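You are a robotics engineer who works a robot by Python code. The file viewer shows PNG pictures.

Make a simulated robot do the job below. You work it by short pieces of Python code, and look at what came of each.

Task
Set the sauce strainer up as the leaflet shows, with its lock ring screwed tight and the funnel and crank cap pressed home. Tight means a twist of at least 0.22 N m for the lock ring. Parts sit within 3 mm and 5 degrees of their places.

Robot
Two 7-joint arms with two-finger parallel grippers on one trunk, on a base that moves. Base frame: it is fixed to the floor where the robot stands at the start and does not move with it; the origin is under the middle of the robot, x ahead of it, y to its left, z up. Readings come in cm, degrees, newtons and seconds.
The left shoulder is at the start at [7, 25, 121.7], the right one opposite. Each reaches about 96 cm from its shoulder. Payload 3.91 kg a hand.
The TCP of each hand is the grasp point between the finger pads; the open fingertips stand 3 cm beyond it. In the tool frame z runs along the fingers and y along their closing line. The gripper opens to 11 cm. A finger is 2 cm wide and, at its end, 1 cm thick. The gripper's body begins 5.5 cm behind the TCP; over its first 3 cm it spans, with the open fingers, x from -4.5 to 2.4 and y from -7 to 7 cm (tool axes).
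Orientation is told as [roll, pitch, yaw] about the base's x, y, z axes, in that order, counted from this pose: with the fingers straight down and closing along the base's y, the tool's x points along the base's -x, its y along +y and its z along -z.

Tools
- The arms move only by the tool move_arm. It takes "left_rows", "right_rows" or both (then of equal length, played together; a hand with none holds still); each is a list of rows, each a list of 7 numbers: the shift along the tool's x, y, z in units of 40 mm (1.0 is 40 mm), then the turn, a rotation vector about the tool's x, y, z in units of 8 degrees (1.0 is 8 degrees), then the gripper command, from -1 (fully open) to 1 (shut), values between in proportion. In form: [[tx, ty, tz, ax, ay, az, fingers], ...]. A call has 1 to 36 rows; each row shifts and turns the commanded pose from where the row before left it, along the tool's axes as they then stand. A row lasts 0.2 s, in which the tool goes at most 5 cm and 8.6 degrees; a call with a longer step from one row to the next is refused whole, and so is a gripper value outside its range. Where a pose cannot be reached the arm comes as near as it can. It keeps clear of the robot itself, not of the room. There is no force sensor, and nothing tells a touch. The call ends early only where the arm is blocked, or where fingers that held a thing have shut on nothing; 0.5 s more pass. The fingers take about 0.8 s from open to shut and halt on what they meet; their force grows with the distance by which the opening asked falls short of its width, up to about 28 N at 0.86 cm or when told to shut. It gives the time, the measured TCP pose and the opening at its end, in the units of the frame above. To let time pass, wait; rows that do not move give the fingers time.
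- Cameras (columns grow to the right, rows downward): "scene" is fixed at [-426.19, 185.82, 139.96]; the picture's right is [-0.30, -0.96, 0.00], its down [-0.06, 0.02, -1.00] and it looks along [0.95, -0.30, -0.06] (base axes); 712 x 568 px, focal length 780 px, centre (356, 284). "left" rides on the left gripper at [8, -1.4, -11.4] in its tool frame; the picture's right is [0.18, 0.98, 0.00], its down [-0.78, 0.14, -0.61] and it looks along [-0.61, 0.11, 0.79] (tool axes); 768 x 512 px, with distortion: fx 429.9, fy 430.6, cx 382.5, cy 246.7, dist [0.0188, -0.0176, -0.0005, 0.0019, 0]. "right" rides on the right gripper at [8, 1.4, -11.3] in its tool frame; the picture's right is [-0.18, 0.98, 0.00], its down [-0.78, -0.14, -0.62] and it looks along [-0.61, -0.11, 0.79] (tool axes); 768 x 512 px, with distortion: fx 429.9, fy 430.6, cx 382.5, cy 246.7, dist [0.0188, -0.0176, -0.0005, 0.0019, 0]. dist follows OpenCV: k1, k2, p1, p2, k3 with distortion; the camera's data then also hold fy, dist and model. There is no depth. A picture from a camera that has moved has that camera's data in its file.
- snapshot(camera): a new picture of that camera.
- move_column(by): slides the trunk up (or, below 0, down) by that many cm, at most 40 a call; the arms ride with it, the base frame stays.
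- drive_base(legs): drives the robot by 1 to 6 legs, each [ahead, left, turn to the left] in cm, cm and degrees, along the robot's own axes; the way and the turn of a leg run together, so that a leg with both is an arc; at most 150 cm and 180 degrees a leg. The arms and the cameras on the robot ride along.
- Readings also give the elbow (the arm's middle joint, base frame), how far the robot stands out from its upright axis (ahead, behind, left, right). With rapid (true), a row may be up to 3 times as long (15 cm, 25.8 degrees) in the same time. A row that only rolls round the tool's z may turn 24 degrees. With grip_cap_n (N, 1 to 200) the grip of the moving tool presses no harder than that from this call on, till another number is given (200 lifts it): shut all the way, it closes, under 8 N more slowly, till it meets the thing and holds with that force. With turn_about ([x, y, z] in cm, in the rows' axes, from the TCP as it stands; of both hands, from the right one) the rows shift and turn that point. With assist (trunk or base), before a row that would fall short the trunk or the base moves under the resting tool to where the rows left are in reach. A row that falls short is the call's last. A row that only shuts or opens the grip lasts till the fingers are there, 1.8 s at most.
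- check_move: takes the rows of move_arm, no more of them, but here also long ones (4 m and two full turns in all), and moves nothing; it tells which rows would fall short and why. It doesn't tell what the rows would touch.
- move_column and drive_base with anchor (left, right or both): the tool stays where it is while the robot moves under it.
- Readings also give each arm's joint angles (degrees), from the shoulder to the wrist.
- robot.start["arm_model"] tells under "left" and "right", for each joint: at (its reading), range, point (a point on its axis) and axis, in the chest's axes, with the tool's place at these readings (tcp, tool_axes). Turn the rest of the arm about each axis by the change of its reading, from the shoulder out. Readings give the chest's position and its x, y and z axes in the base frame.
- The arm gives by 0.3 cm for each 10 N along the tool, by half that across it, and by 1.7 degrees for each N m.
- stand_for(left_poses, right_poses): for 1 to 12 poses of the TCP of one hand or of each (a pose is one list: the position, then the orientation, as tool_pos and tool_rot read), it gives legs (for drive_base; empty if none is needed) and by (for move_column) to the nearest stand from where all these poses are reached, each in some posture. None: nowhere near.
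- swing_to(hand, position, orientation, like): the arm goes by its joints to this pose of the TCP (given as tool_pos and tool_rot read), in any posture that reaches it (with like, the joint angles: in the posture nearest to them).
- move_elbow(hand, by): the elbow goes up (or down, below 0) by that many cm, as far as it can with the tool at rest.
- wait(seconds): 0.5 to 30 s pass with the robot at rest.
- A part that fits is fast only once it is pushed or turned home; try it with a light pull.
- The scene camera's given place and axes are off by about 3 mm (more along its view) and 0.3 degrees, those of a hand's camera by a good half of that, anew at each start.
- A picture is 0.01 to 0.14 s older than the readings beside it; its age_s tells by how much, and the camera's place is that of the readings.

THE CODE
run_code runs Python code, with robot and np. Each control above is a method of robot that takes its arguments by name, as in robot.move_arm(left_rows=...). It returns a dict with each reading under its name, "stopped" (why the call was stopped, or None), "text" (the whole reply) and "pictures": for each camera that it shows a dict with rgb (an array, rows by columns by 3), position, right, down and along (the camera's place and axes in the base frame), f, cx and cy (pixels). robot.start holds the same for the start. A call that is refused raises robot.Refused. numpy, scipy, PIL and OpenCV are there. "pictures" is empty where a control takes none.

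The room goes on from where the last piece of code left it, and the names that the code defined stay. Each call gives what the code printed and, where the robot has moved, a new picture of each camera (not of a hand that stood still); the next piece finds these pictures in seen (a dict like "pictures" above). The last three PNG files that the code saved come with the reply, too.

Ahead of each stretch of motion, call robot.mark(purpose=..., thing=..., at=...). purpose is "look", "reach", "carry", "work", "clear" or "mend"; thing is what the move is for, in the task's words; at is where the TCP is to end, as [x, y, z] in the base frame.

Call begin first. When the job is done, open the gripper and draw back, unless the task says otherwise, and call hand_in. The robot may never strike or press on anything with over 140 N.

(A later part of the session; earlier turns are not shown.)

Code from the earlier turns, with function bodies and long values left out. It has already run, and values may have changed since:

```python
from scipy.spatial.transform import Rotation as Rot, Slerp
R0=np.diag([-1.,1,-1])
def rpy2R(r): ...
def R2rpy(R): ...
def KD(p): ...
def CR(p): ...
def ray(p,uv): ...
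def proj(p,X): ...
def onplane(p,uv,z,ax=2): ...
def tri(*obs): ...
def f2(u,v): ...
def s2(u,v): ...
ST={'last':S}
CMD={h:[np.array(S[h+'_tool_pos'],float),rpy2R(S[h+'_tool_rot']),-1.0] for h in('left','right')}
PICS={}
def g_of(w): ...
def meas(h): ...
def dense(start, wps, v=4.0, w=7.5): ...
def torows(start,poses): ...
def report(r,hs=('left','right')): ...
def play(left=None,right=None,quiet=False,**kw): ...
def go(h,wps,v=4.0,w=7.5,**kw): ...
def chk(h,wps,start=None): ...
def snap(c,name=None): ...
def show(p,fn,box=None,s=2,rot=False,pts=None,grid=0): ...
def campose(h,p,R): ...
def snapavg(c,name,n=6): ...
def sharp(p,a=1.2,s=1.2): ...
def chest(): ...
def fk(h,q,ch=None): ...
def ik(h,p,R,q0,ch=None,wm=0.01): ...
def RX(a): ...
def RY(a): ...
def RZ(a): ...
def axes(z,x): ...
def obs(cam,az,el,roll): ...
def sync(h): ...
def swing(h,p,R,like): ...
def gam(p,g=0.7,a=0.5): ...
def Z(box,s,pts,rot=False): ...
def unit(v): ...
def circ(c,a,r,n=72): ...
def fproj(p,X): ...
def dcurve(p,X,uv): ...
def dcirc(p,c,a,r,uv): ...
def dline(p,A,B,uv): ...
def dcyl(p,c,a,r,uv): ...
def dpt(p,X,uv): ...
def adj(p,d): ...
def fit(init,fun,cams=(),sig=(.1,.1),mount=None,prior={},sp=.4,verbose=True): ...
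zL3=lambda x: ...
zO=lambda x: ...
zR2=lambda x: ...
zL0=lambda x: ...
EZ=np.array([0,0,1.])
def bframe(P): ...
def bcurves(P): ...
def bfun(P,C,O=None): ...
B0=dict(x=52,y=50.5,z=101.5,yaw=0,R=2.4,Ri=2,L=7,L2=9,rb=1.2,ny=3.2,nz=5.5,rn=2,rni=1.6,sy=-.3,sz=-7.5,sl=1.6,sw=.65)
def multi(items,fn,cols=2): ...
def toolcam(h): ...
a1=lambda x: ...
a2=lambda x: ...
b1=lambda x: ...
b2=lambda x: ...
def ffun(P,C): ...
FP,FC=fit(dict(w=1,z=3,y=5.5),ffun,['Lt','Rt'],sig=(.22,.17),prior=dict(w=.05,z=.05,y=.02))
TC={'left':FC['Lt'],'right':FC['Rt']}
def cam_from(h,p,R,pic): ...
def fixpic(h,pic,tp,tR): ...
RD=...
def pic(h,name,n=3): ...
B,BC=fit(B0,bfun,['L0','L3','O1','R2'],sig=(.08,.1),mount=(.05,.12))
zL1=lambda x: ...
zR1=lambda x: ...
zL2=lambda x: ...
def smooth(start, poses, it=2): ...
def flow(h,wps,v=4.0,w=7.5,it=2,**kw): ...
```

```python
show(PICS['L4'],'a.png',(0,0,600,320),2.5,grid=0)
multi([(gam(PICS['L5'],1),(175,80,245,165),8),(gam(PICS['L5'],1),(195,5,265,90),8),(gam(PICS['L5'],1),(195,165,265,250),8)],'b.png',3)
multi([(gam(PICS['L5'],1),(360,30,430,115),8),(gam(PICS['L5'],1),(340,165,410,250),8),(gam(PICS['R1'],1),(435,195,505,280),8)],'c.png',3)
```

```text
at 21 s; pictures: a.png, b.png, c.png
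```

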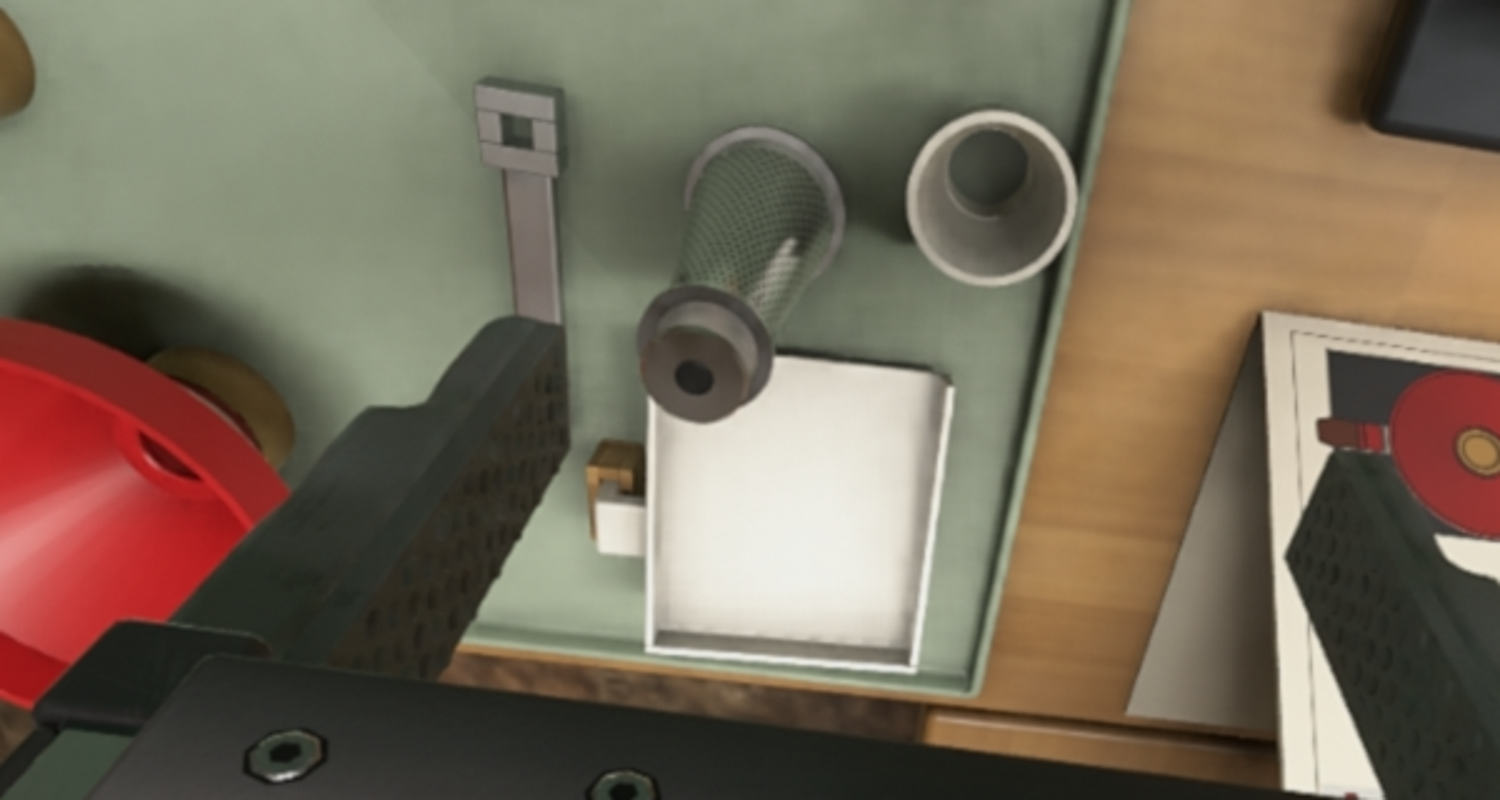

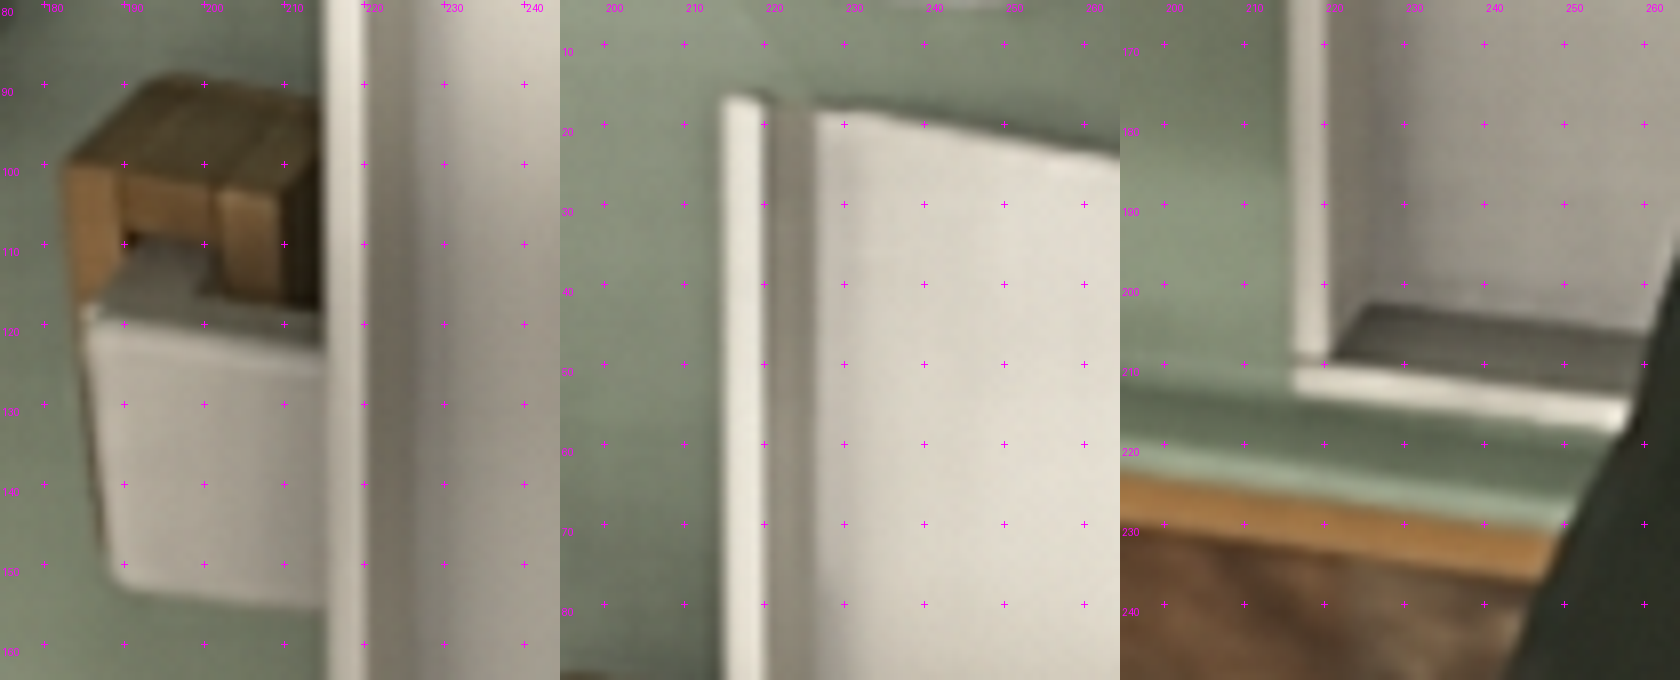

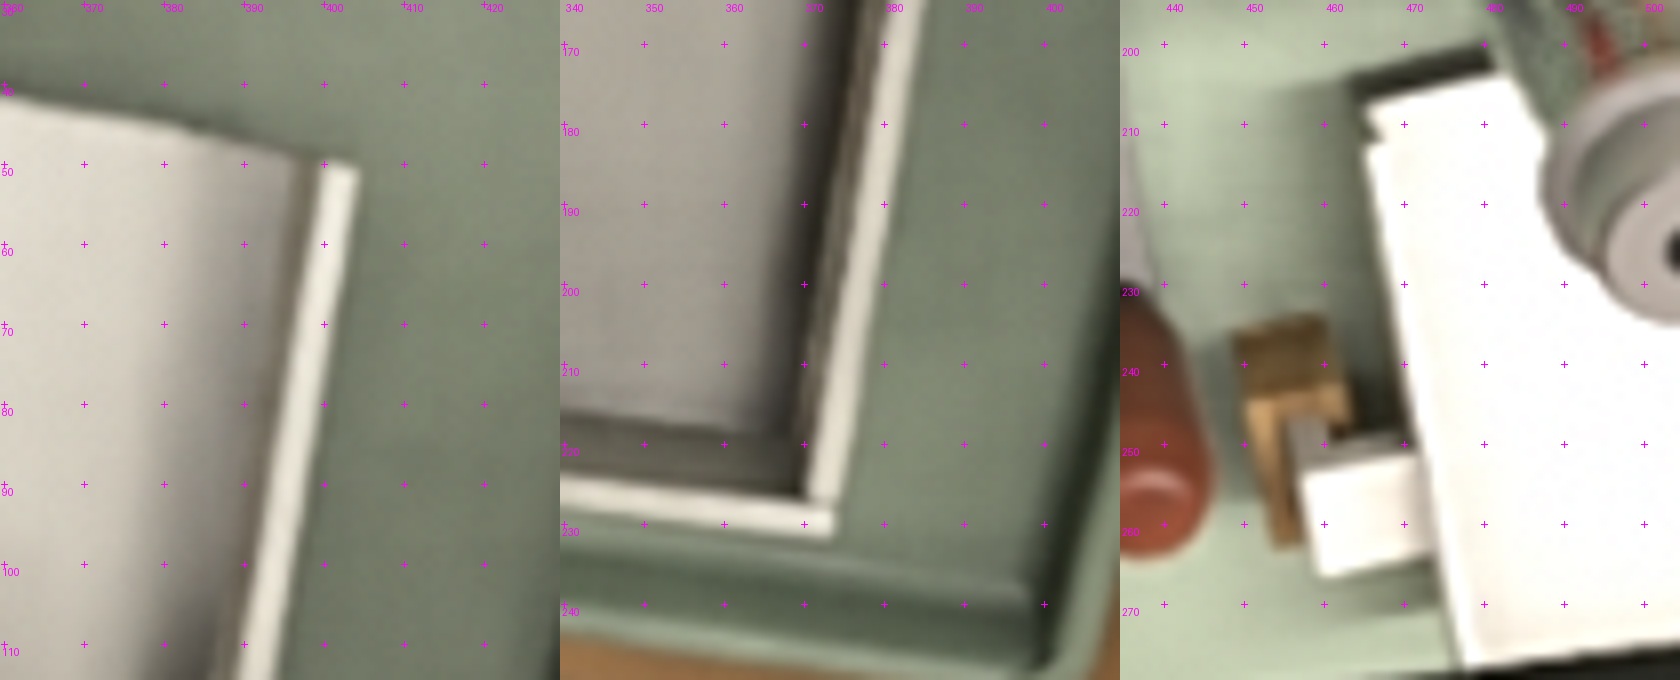

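```python
def bundle(O,sig=(.08,.13)):
    cams=sorted({c for o in O.values() for c in o}); init={}
    for k,o in O.items():
        X,_=tri(*[(PICS[c],np.ravel(uv)) for c,uv in o.items()])
        for i in range(3): init[k+'xyz'[i]]=X[i]
    g=lambda P,k:np.array([P[k+a] for a in 'xyz'])
    fun=lambda P,C:[np.concatenate([dpt(C[c],g(P,k),np.ravel(uv)) for c,uv in o.items()]) for k,o in O.items()]
    P,C=fit(init,fun,cams,sig=sig,verbose=False)
    X={k:g(P,k) for k in O}
    for k,r in zip(O,fun(P,C)): print(k,X[k],'res',r.round(1))
    return X,C
z4=lambda x:Z((0,0),2.5,x)
CH,CC=bundle(dict(FR={'L5':(214.75,16.5),'R1':(465.1,213)},BR={'L5':(216.1,213.4),'L4':z4((646,653)),'L1':zL1((970,192))},
FL={'L5':(404.5,50.6),'L4':z4((954,386)),'L1':zL1((668,836))},BL={'L5':(373.6,231.9),'L4':z4((916,672)),'L1':zL1((392,174))},
bf={'L5':(185.3,119.8),'R1':(457,253.9),'L4':z4((596,499)),'L1':zL1((1231,515))},bb={'L5':(188.5,152.9),'R1':(459.25,266.75),'L4':z4((598,552)),'L1':zL1((1148,408))},
hm={'L5':(182.3,99.75),'R1':(450.1,244.5),'L4':z4((586,464))},hp={'L5':(209.4,103.6),'R1':(462.4,242.3)},hb={'L5':(194.5,88.3),'R1':(448.5,236.3),'L4':z4((600,438))},
fl={'L5':(225.75,202.25),'L4':z4((660,630)),'L1':zL1((928,248))}))
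for a,b in(('FL','BL'),('FR','BR'),('BR','BL'),('FR','FL')):
    d=CH[b]-CH[a]; print(a,b,np.linalg.norm(d),np.degrees(np.arctan2(d[1],d[0])),np.degrees(np.arcsin(d[2]/np.linalg.norm(d))))
```

```text
FR [71.77 16.7  89.41] res [-0.   0.   0.1 -0.1]
BR [82.31 17.63 91.9 ] res [ 0.1  0.1 -0.1 -0.5 -0.   0.3]
FL [71.09 26.66 88.87] res [ 0.   0.2  0.1  0.1 -0.3 -0.5]
BL [81.73 27.51 91.22] res [ 0.  -0.1 -0.   0.   0.1  0.2]
bf [77.52 15.26 89.94] res [ 0.1 -0.5  0.1  0.2 -0.4  0.9  0.2 -0.2]
bb [79.62 15.4  90.03] res [-0.   0.   0.2 -0.1 -0.1 -0.   0.1 -0. ]
hm [77.07 14.56 88.43] res [ 0.1 -0.2 -0.2  0.3  0.1  0.1]
hp [76.87 16.17 88.54] res [ 0. -0. -0.  0.]
hb [77.01 14.62 86.6 ] res [-0.5  0.2  0.1 -0.5  0.6 -0.1]
fl [82.31 17.83 90.54] res [ 0.2  0.1 -0.2 -0.3 -0.1  0.2]
FL BL 10.927600068266184 4.598098332085814 12.457687661662835
FR BR 10.866924399707226 5.025515160500608 13.215906141397886
BR BL 9.919213277718155 93.40359981938343 -3.8906653171155883
FR FL 9.988710526091436 93.93852920057908 -3.13300739134992
at 21 s; pictures: none, as the robot has not moved
```

```python
Rc=RZ(3.9)@RX(-3.5); Rg=Rc@RY(-6)@R0
w=CH['FL']+.55*(CH['BL']-CH['FL'])-.125*Rc[:,1]
pg=w+Rg[:,2]*(1.05-3); print(pg)
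robot.mark(purpose='reach',thing='sauce chute',at=pg.tolist())
flow('left',[(pg-Rg[:,2]*3,Rg,g_of(2.6)),(pg,None,None,1.5)],it=1)
p=pic('left','L6')
show(p,'a.png',(0,0,600,330),2.5,pts=fproj(p,np.array(list(CH.values())+[w])))
```

```text
[76.74 27.11 92.11]
t 23.4 stopped None
left [76.69 27.01 92.04] [-3.4 -5.8  4.3] open 2.58 err [-0.05 -0.1  -0.07] [0.1  0.2  0.04] q [79.7, 17.4, -86.6, 58.3, 79.5, -78.4, 45.4]
at 23 s; pictures: scene, left, a.png
```

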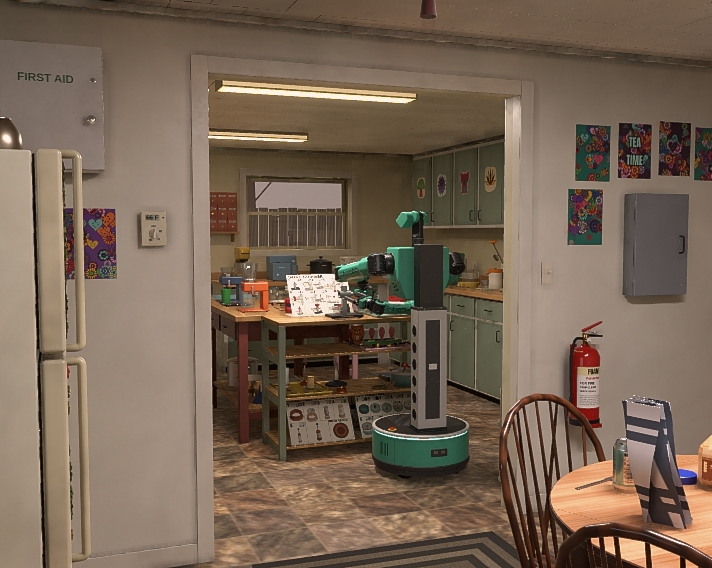

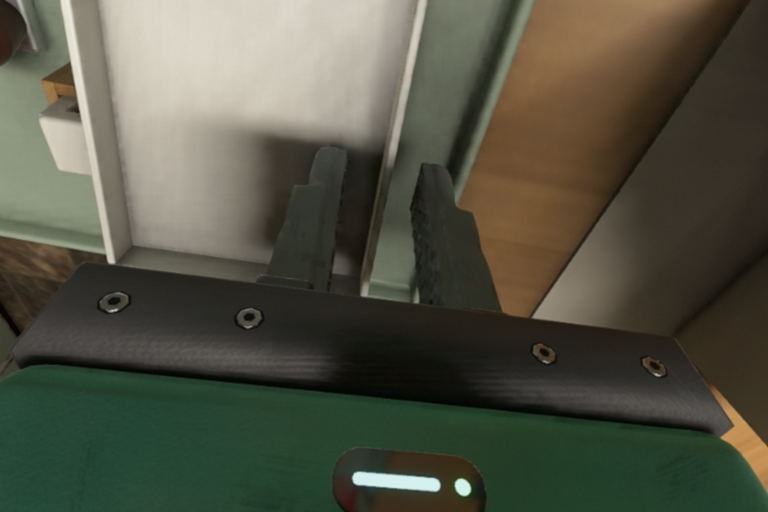

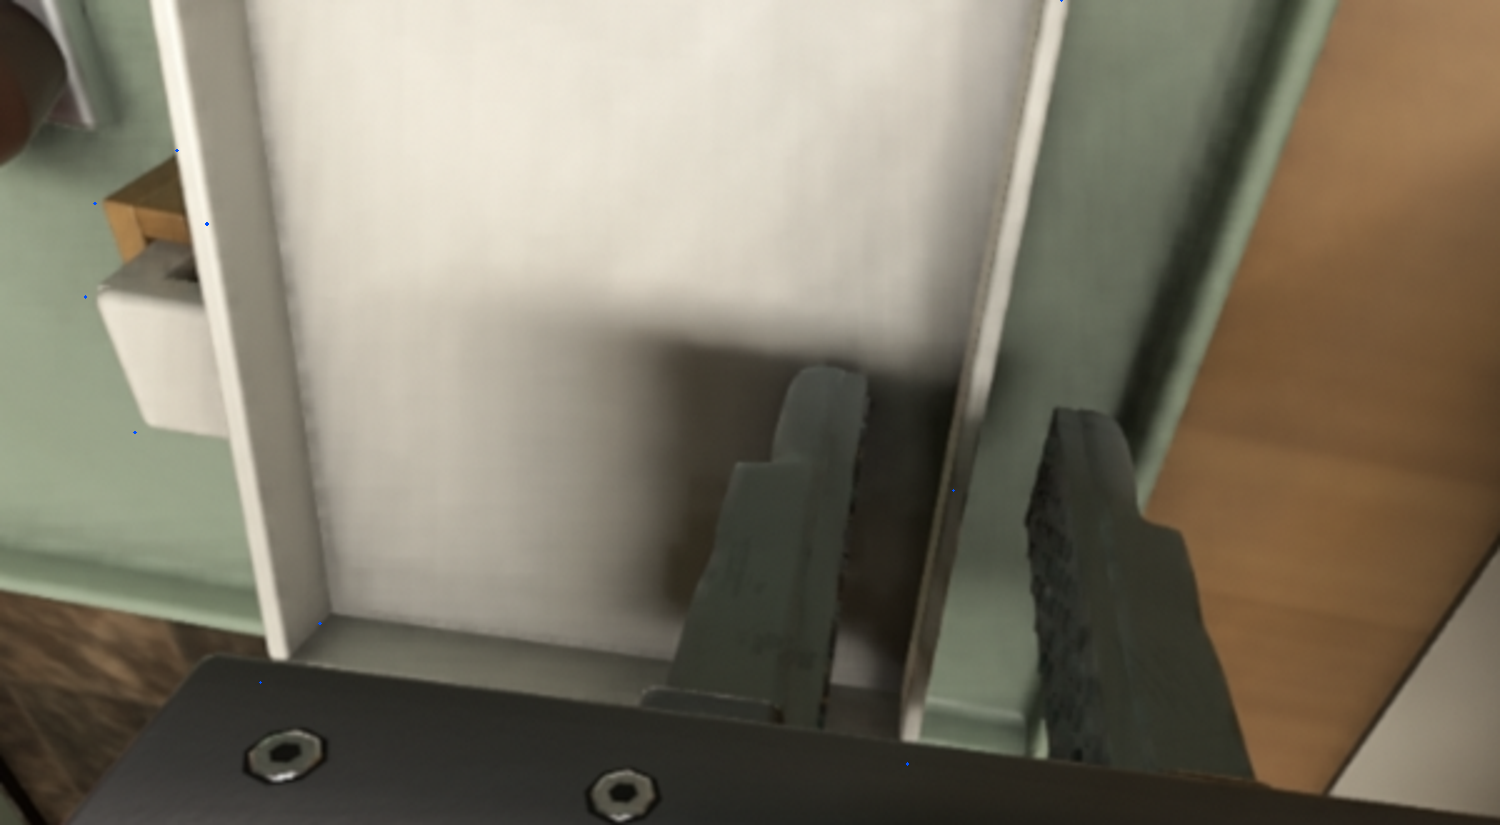

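```python
go('left',[(None,None,1)])
pic('left','L7')
robot.mark(purpose='carry',thing='sauce chute',at=[51,61.3,98])
flow('left',[(pg+Rc[:,2]*2.6,None,None,1.0),(pg+np.array([-1,0,13.]),RZ(3.9)@RY(-6)@R0,None,3)],it=1)
pic('left','L8')
multi([(PICS['L7'],(0,0,440,300),1.8,None,0),(PICS['L8'],(0,0,440,300),1.8,None,0)],'a.png')
```

```text
t 24.0 stopped None
left [76.69 27.06 92.  ] [-3.4 -5.8  4.3] open 0.22 err [-0.05 -0.05 -0.11] [0.1  0.2  0.04] q [79.6, 17.4, -86.6, 58.3, 79.5, -78.4, 45.3]
t 25.9 stopped None
left [ 75.64  27.14 105.18] [ 0.1 -5.7  3.9] open 0.2 err [-0.1   0.03  0.07] [0.08 0.31 0.01] q [89.4, 18.3, -84.3, 63.0, 82.4, -90.8, 48.2]
at 26 s; pictures: scene, left, a.png
```

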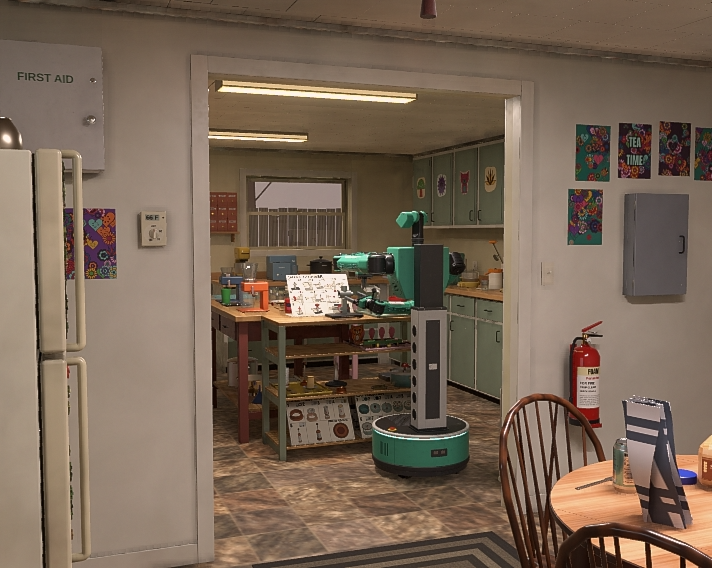

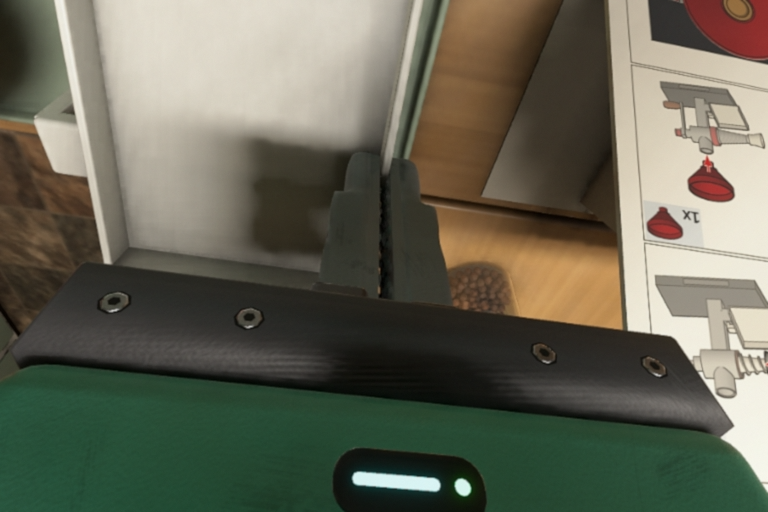

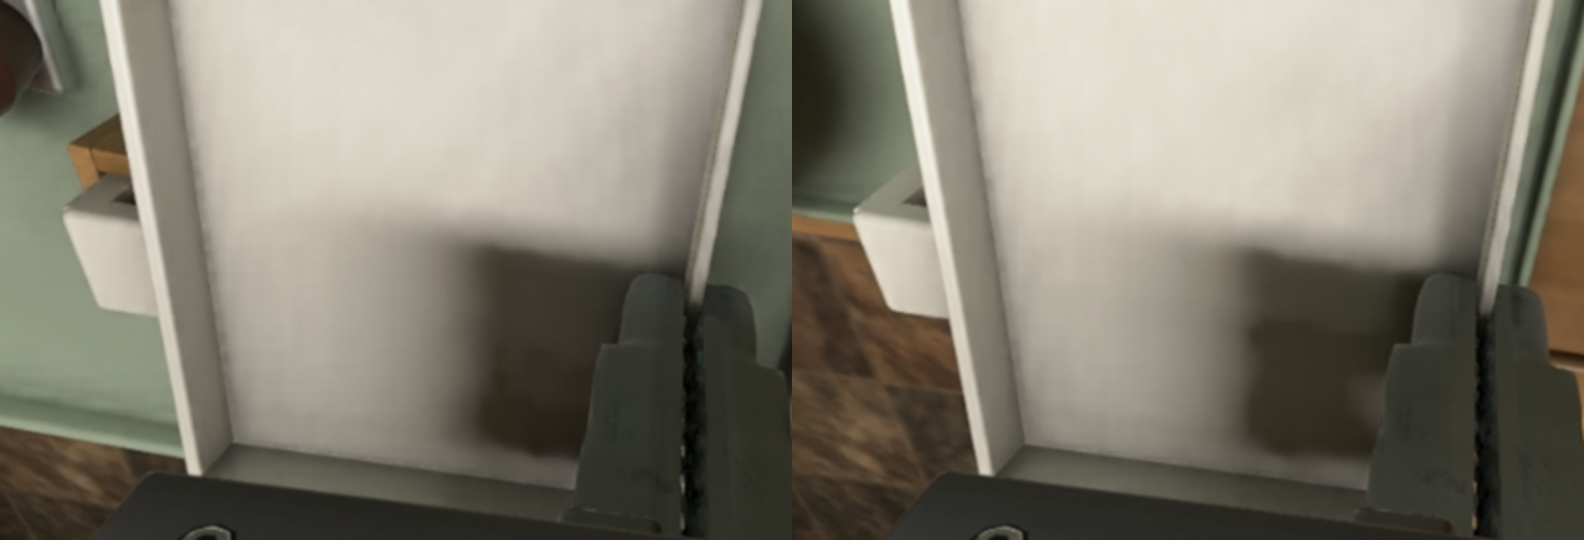

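```python
M,EX,AX=bframe(B); RB=RZ(B['yaw']); SO=M+AX*B['sy']+EZ*B['sz']; print(SO)
CHt={k:Rg.T@(CH[k]-pg) for k in('FR','BR','FL','BL','bf','bb','fl')}
Rct=Rg.T@Rc
tabtop_t=(CHt['bf']+CHt['bb'])/2+Rct[:,1]*.3
Rp=RB@Rct.T
pp=SO+EZ*(3.3+.7)+AX*2.0-Rp@tabtop_t; print(pp)
robot.mark(purpose='carry',thing='sauce chute',at=pp.tolist())
flow('left',[((72,27,110.5),Rp,None),((55,32,115),None,None),((51,48,115),None,None),((50,64,114),None,None),(pp+EZ*4,None,None),(pp,None,None,2)],it=2)
pic('left','L9');pic('right','O2')
multi([(gam(PICS['O2'],1),(400,170,520,290),6),(gam(PICS['L9'],.8),(0,60,120,180),6)],'a.png')
show(PICS['O2'],'b.png',(200,50,680,330),3)
```

```text
[52.87 49.85 92.98]
[50.91 63.16 99.82]
t 31.3 stopped None
left [50.82 63.17 99.68] [ 0.  -6.   3.9] open 0.2 err [-0.09  0.01 -0.14] [-0.    0.   -0.07] q [82.1, 80.4, -85.5, 110.7, 84.0, -82.4, 34.6]
at 31 s; pictures: scene, left, a.png, b.png
```

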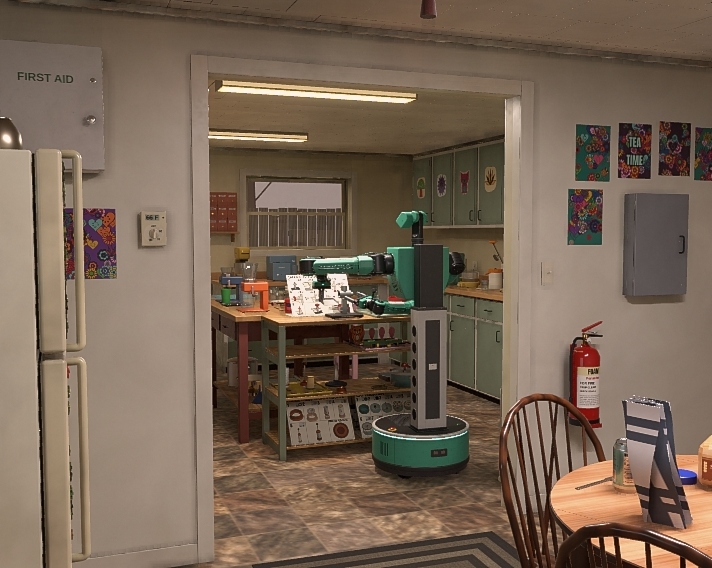

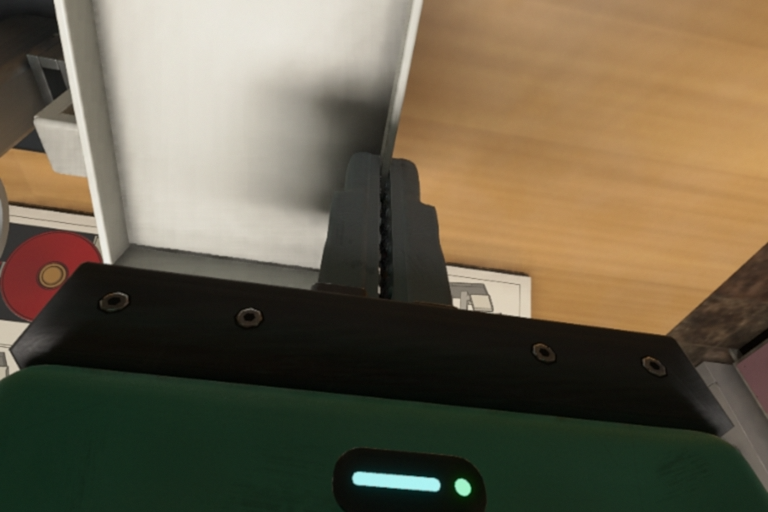

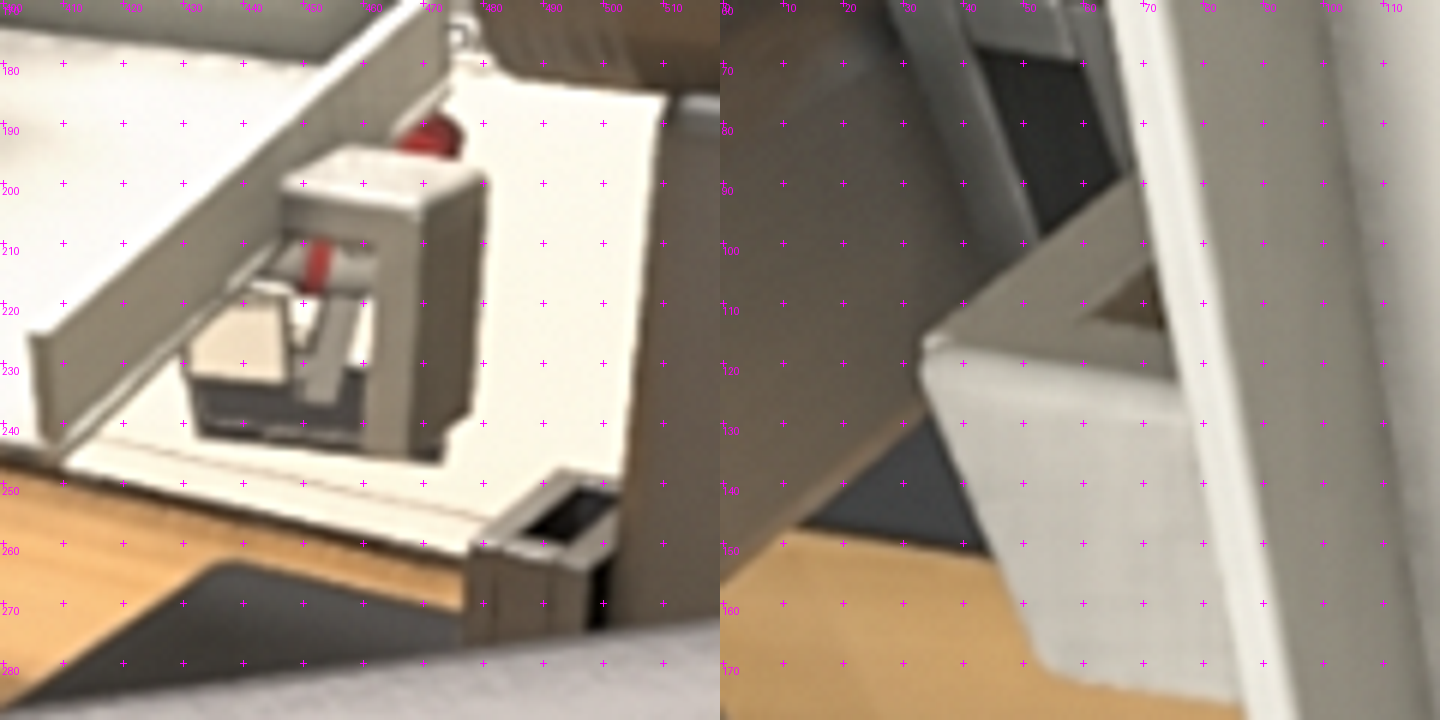

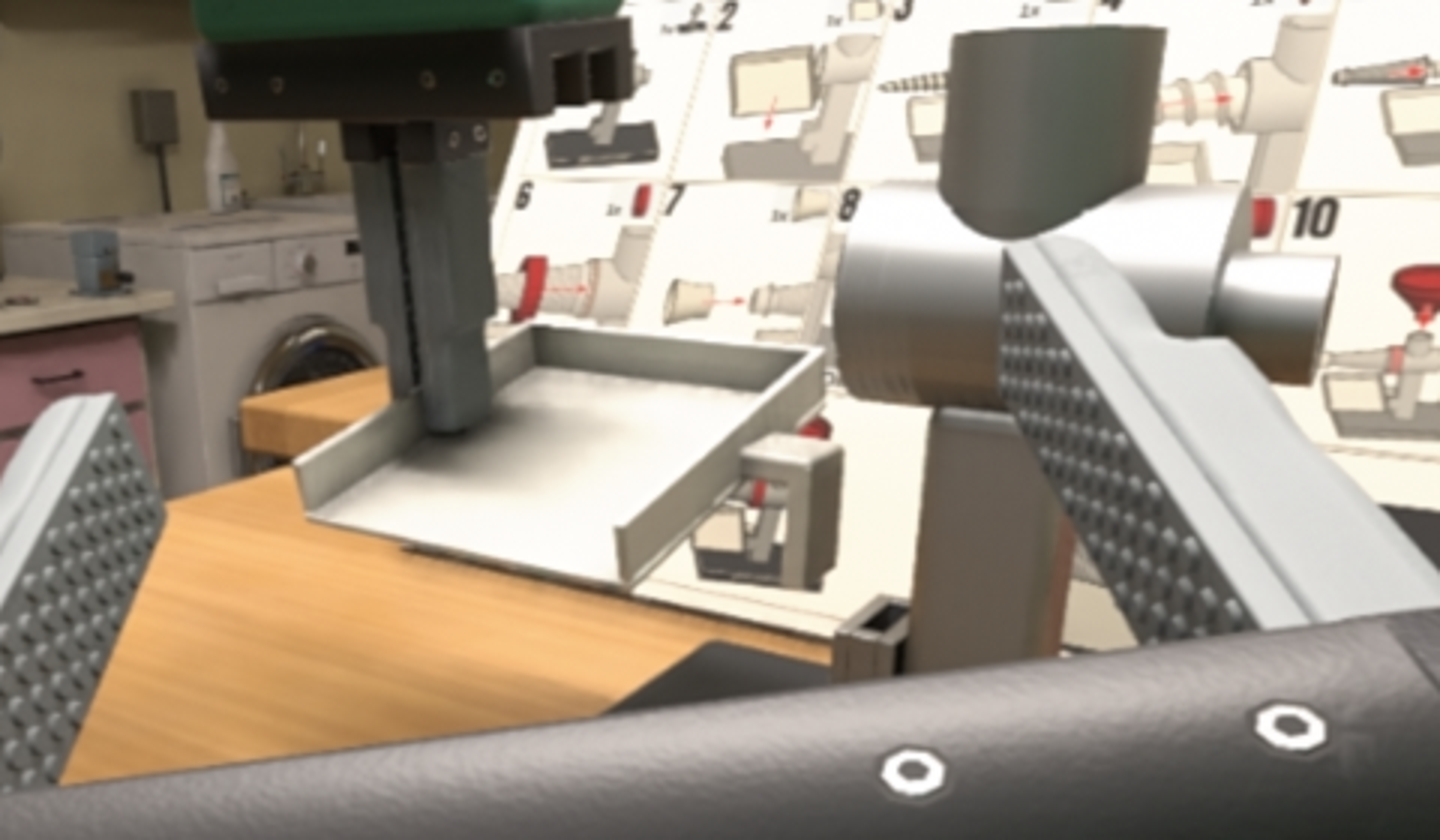

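```python
zo=lambda x:Z((400,170),6,x); zb=lambda x:Z((200,50),3,x)
CHc={k:Rc.T@(CH[k]-(CH['bf']+CH['bb'])/2) for k in('FR','BR','FL','BL','bf','bb','fl')}; print(CHc)
def tabm(P):
    R=RB@Rot.from_rotvec(np.radians([P['rx'],P['ry'],P['rz']])).as_matrix(); o=SO+RB@np.array([P['x'],P['y'],P['z']])  # o = tab bottom centre
    T=lambda v:o+R@(np.array(v)+[0,-P['t']/2,P['h']]); return T
sp_=bcurves(B)[2]
def tfun(P,C):
    T=tabm(P);O,L=C['O2'],C['L9'];w,h,t=P['w'],P['h'],P['t']
    return [dpt(O,T((-w,0,0)),zo((422,210))),dpt(O,T((w,0,0)),zo((490,170))),dpt(O,T((-w,0,-h)),zo((408,460))),dpt(O,T((-w,t,-h)),zo((361,454))),dpt(O,T((w,0,-h)),zo((473,413))),
      dpt(O,T(CHc['FL']),zb((291,460))),dpt(O,T(CHc['FR']),zb((625,528))),dpt(O,T(CHc['BR']),zb((823,349))),
      dpt(L,T((-w,0,0)),np.array((32.3,117.3))),dpt(L,T((w,0,0)),np.array((53.7,173))),dpt(L,T(CHc['fl']),np.array((129,247)))*.5,
      dpt(O,sp_['sfp'],zo((467,543))),dpt(O,sp_['sfm'],zo((582,557))),dpt(O,sp_['sbp'],zo((558,467))),dpt(L,sp_['sfm'],np.array((25.5,54.5)))*.5,dline(L,sp_['sfm'],sp_['sbm'],Z((-120,60),6,[(905,60),(975,220)]))]
TP,TCs=fit(dict(x=0,y=2,z=1,rx=0,ry=0,rz=0,w=1.08,h=3.1,t=.6),tfun,['O2','L9'],sig=(.1,.15))
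T=tabm(TP); pts=[T((a*TP['w'],b,c)) for a in(-1,1) for b in(0,TP['t']) for c in(0,-TP['h'])]+list(sp_.values())
multi([(gam(PICS['O2'],1),(420,180,520,280),8,fproj(TCs['O2'],pts)),(gam(PICS['L9'],.7),(0,35,100,135),8,fproj(TCs['L9'],pts))],'a.png')
```

```text
{'FR': array([-6.69,  1.86, -0.46]), 'BR': array([3.89, 1.92, 2.03]), 'FL': array([-6.7 , 11.85, -0.4 ]), 'BL': array([ 3.97, 11.84,  1.96]), 'bf': array([-1.05,  0.  , -0.04]), 'bb': array([ 1.05, -0.  ,  0.04]), 'fl': array([3.9 , 2.2 , 0.69])}
x=-0.34±0.04; y=1.96±0.03; z=0.77±0.03; rx=-0.16±0.28; ry=0.81±0.30; rz=0.02±0.24; w=1.11±0.01; h=3.18±0.03; t=0.58±0.04
rms [0.15, 0.74, 0.47, 0.23, 0.11, 0.39, 0.23, 0.67, 0.63, 0.99, 0.38, 0.55, 0.87, 0.4, 0.34, 0.49]
[[-0.01  0.07 -0.13 -0.02  0.09 -0.04]
 [-0.03 -0.04 -0.17  0.12 -0.02  0.06]]
at 31 s; pictures: a.png
```

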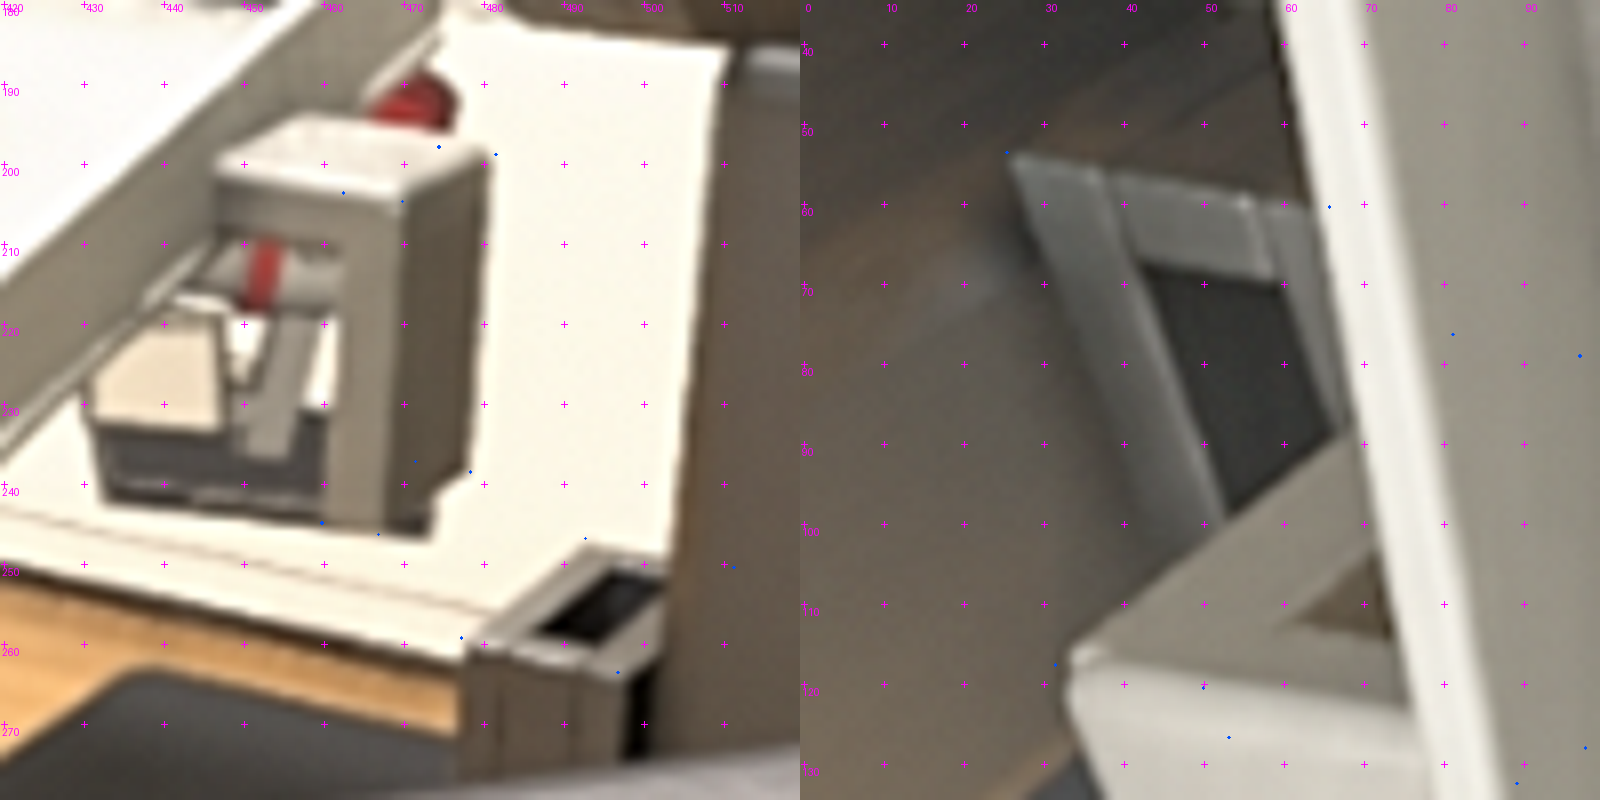

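```python
def rel(h,d,R=None,g=None,v=2.0,**kw): return go(h,[(CMD[h][0]+RB@np.array(d,float),R,g,v)],**kw)
def about(h,c,rv):
    # pose after turning by rv (deg, body axes) about point c
    Q=Rot.from_rotvec(RB@np.radians(rv)).as_matrix(); return c+Q@(CMD[h][0]-c),Q@CMD[h][1]
p1,R1=about('left',T((0,.3,-3.18)),(0,-.6,0))
go('left',[(p1+RB@np.array([.32,-1.96,-.45]),R1,None,1.0)])
pic('left','L10');pic('right','O3')
T0=tabm(dict(TP,x=0,y=0,z=.32,ry=0)); pts=[T0((a*TP['w'],b,c)) for a in(-1,1) for b in(0,TP['t']) for c in(0,-TP['h'])]+list(sp_.values())
multi([(gam(PICS['O3'],1),(440,180,540,280),8,fproj(TCs['O2'],pts)),(gam(PICS['L10'],.7),(0,35,100,135),8,fproj(PICS['L10'],pts))],'a.png')
```

```text
t 32.5 stopped None
left [51.3  61.23 99.34] [-0.2 -6.4  3.8] open 0.2 err [-0.    0.   -0.03] [-0.21  0.19 -0.19] q [81.6, 78.6, -85.4, 111.7, 83.1, -82.0, 37.4]
at 32 s; pictures: scene, left, a.png
```

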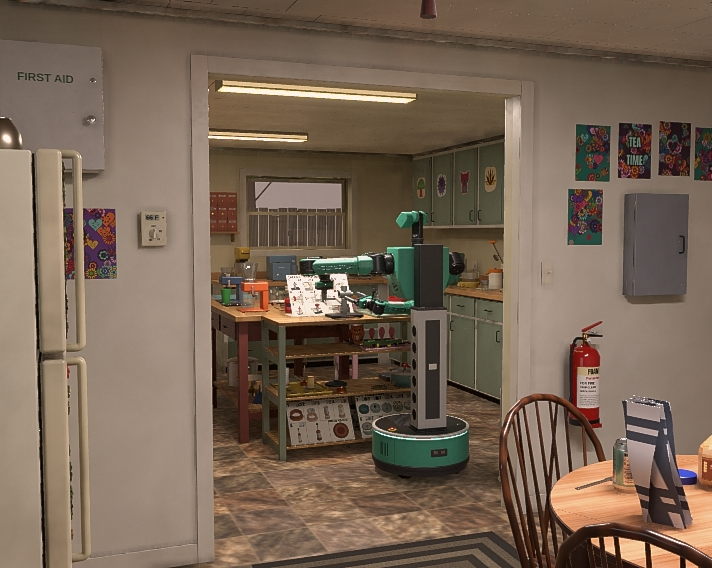

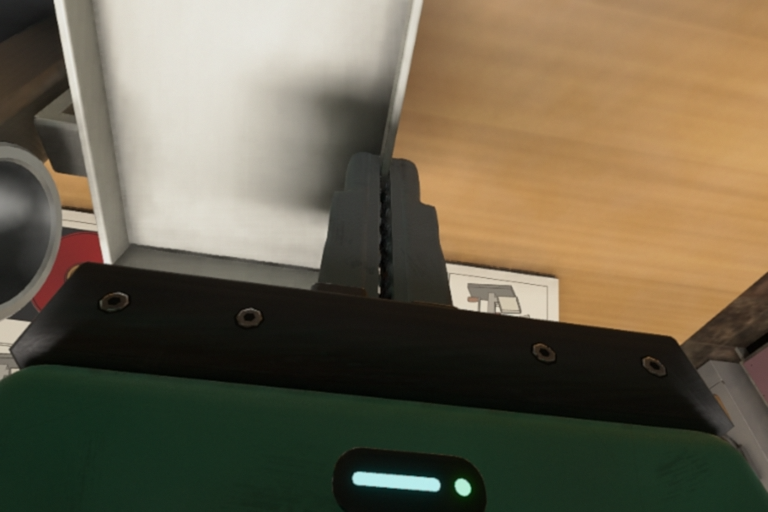

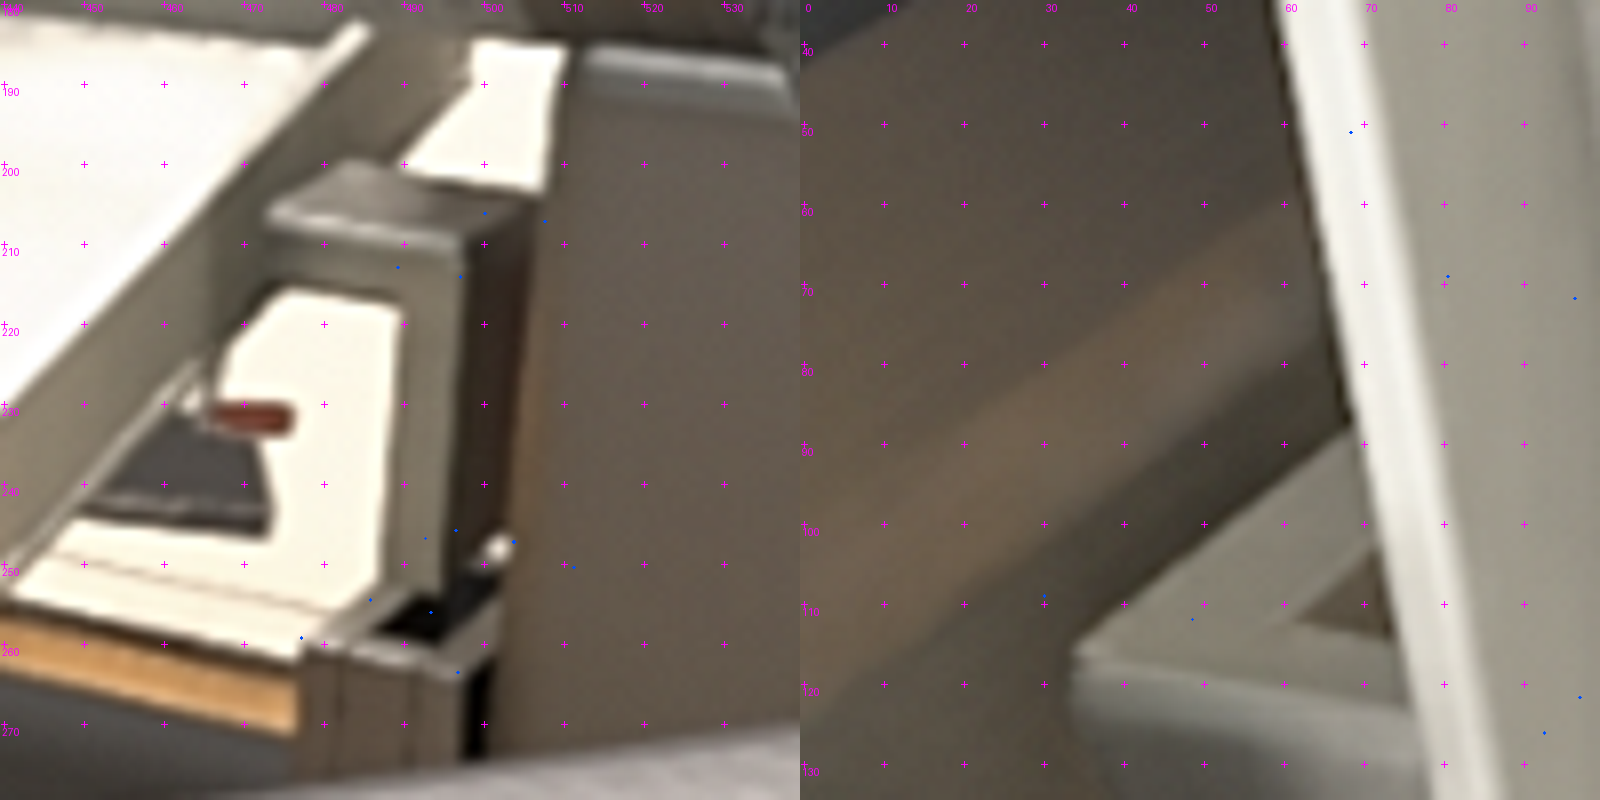

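```python
from scipy.ndimage import map_coordinates
def edges(p,X,rng=3,thr=8,pol=0,mask=None,chan=None):
    # snap projected curve X to the strongest edge along its normal
    P=fproj(p,X); Tn=np.gradient(P,axis=0); Tn/=np.linalg.norm(Tn,axis=1)[:,None]+1e-9; N=np.stack([Tn[:,1],-Tn[:,0]],1)
    c=P.mean(0); N*=np.sign(((P-c)*N).sum(1).sum()+1e-9)
    im=p['rgb'].astype(float); im=im if chan is None else (im@np.array(chan,float))[...,None]
    t=np.arange(-rng,rng+.01,.1); out=[]
    for q,n in zip(P,N):
        if not(2<q[0]<765 and 2<q[1]<509) or (mask and not mask(*q)): continue
        def sm(o): s=q[None]+(t+o)[:,None]*n; return np.stack([map_coordinates(im[...,k],[s[:,1],s[:,0]],order=1,mode='nearest') for k in range(im.shape[2])],1)
        g=sm(.5)+sm(1)-sm(-.5)-sm(-1); g=np.linalg.norm(g,axis=1)/3 if pol==0 else pol*g.mean(1)/3*1.7
        i=g.argmax()
        if g[i]>thr and 0<i<len(t)-1: out.append(q+t[i]*n)
    return np.array(out).reshape(-1,2)
p=PICS['L10']; e=edges(p,circ(M,AX,2.5,100),5)
multi([(gam(p,.9),(0,130,100,330),4.5,fproj(p,np.r_[circ(M,AX,2.5),circ(M,AX,2.02)])),(gam(p,.9),(0,130,100,330),4.5,e)],'a.png')
```

```text
at 32 s; pictures: a.png
```

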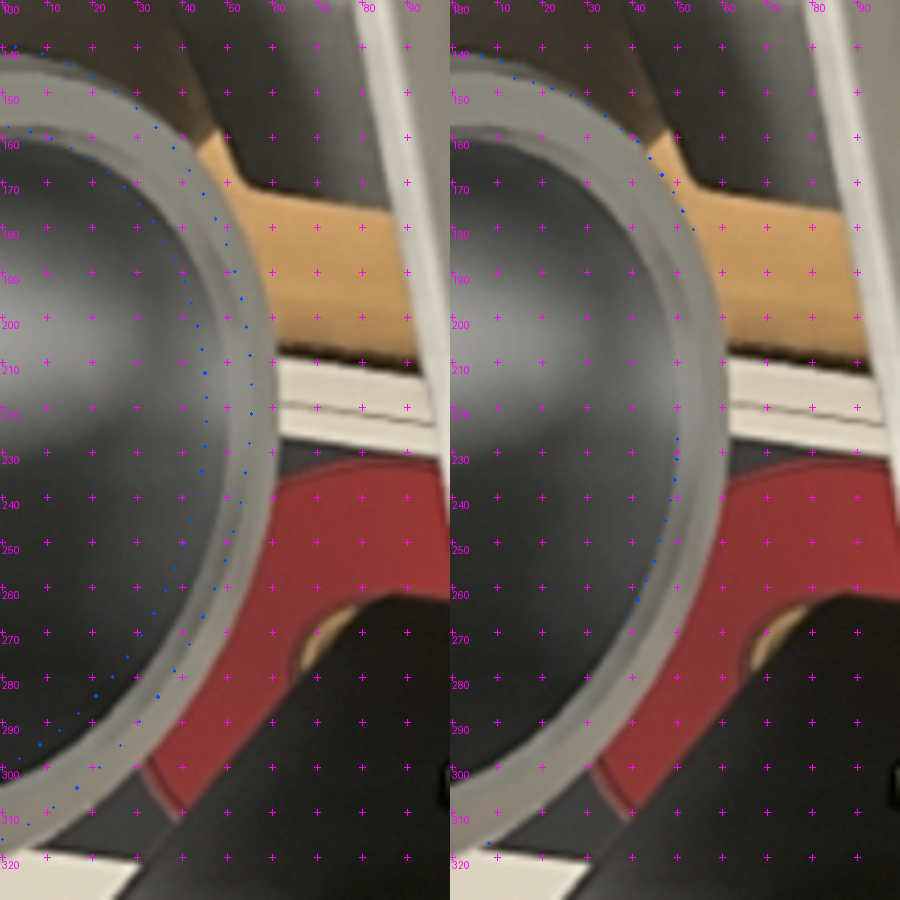

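```python
multi([(gam(PICS['L10'],.7),(340,140,430,200),8),(gam(PICS['L9'],.7),(340,250,430,310),8),(gam(PICS['L5'],.7),(280,130,370,190),8),(gam(PICS['L5'],.7),(400,155,490,215),8)],'a.png')
```

```text
at 32 s; pictures: a.png
```

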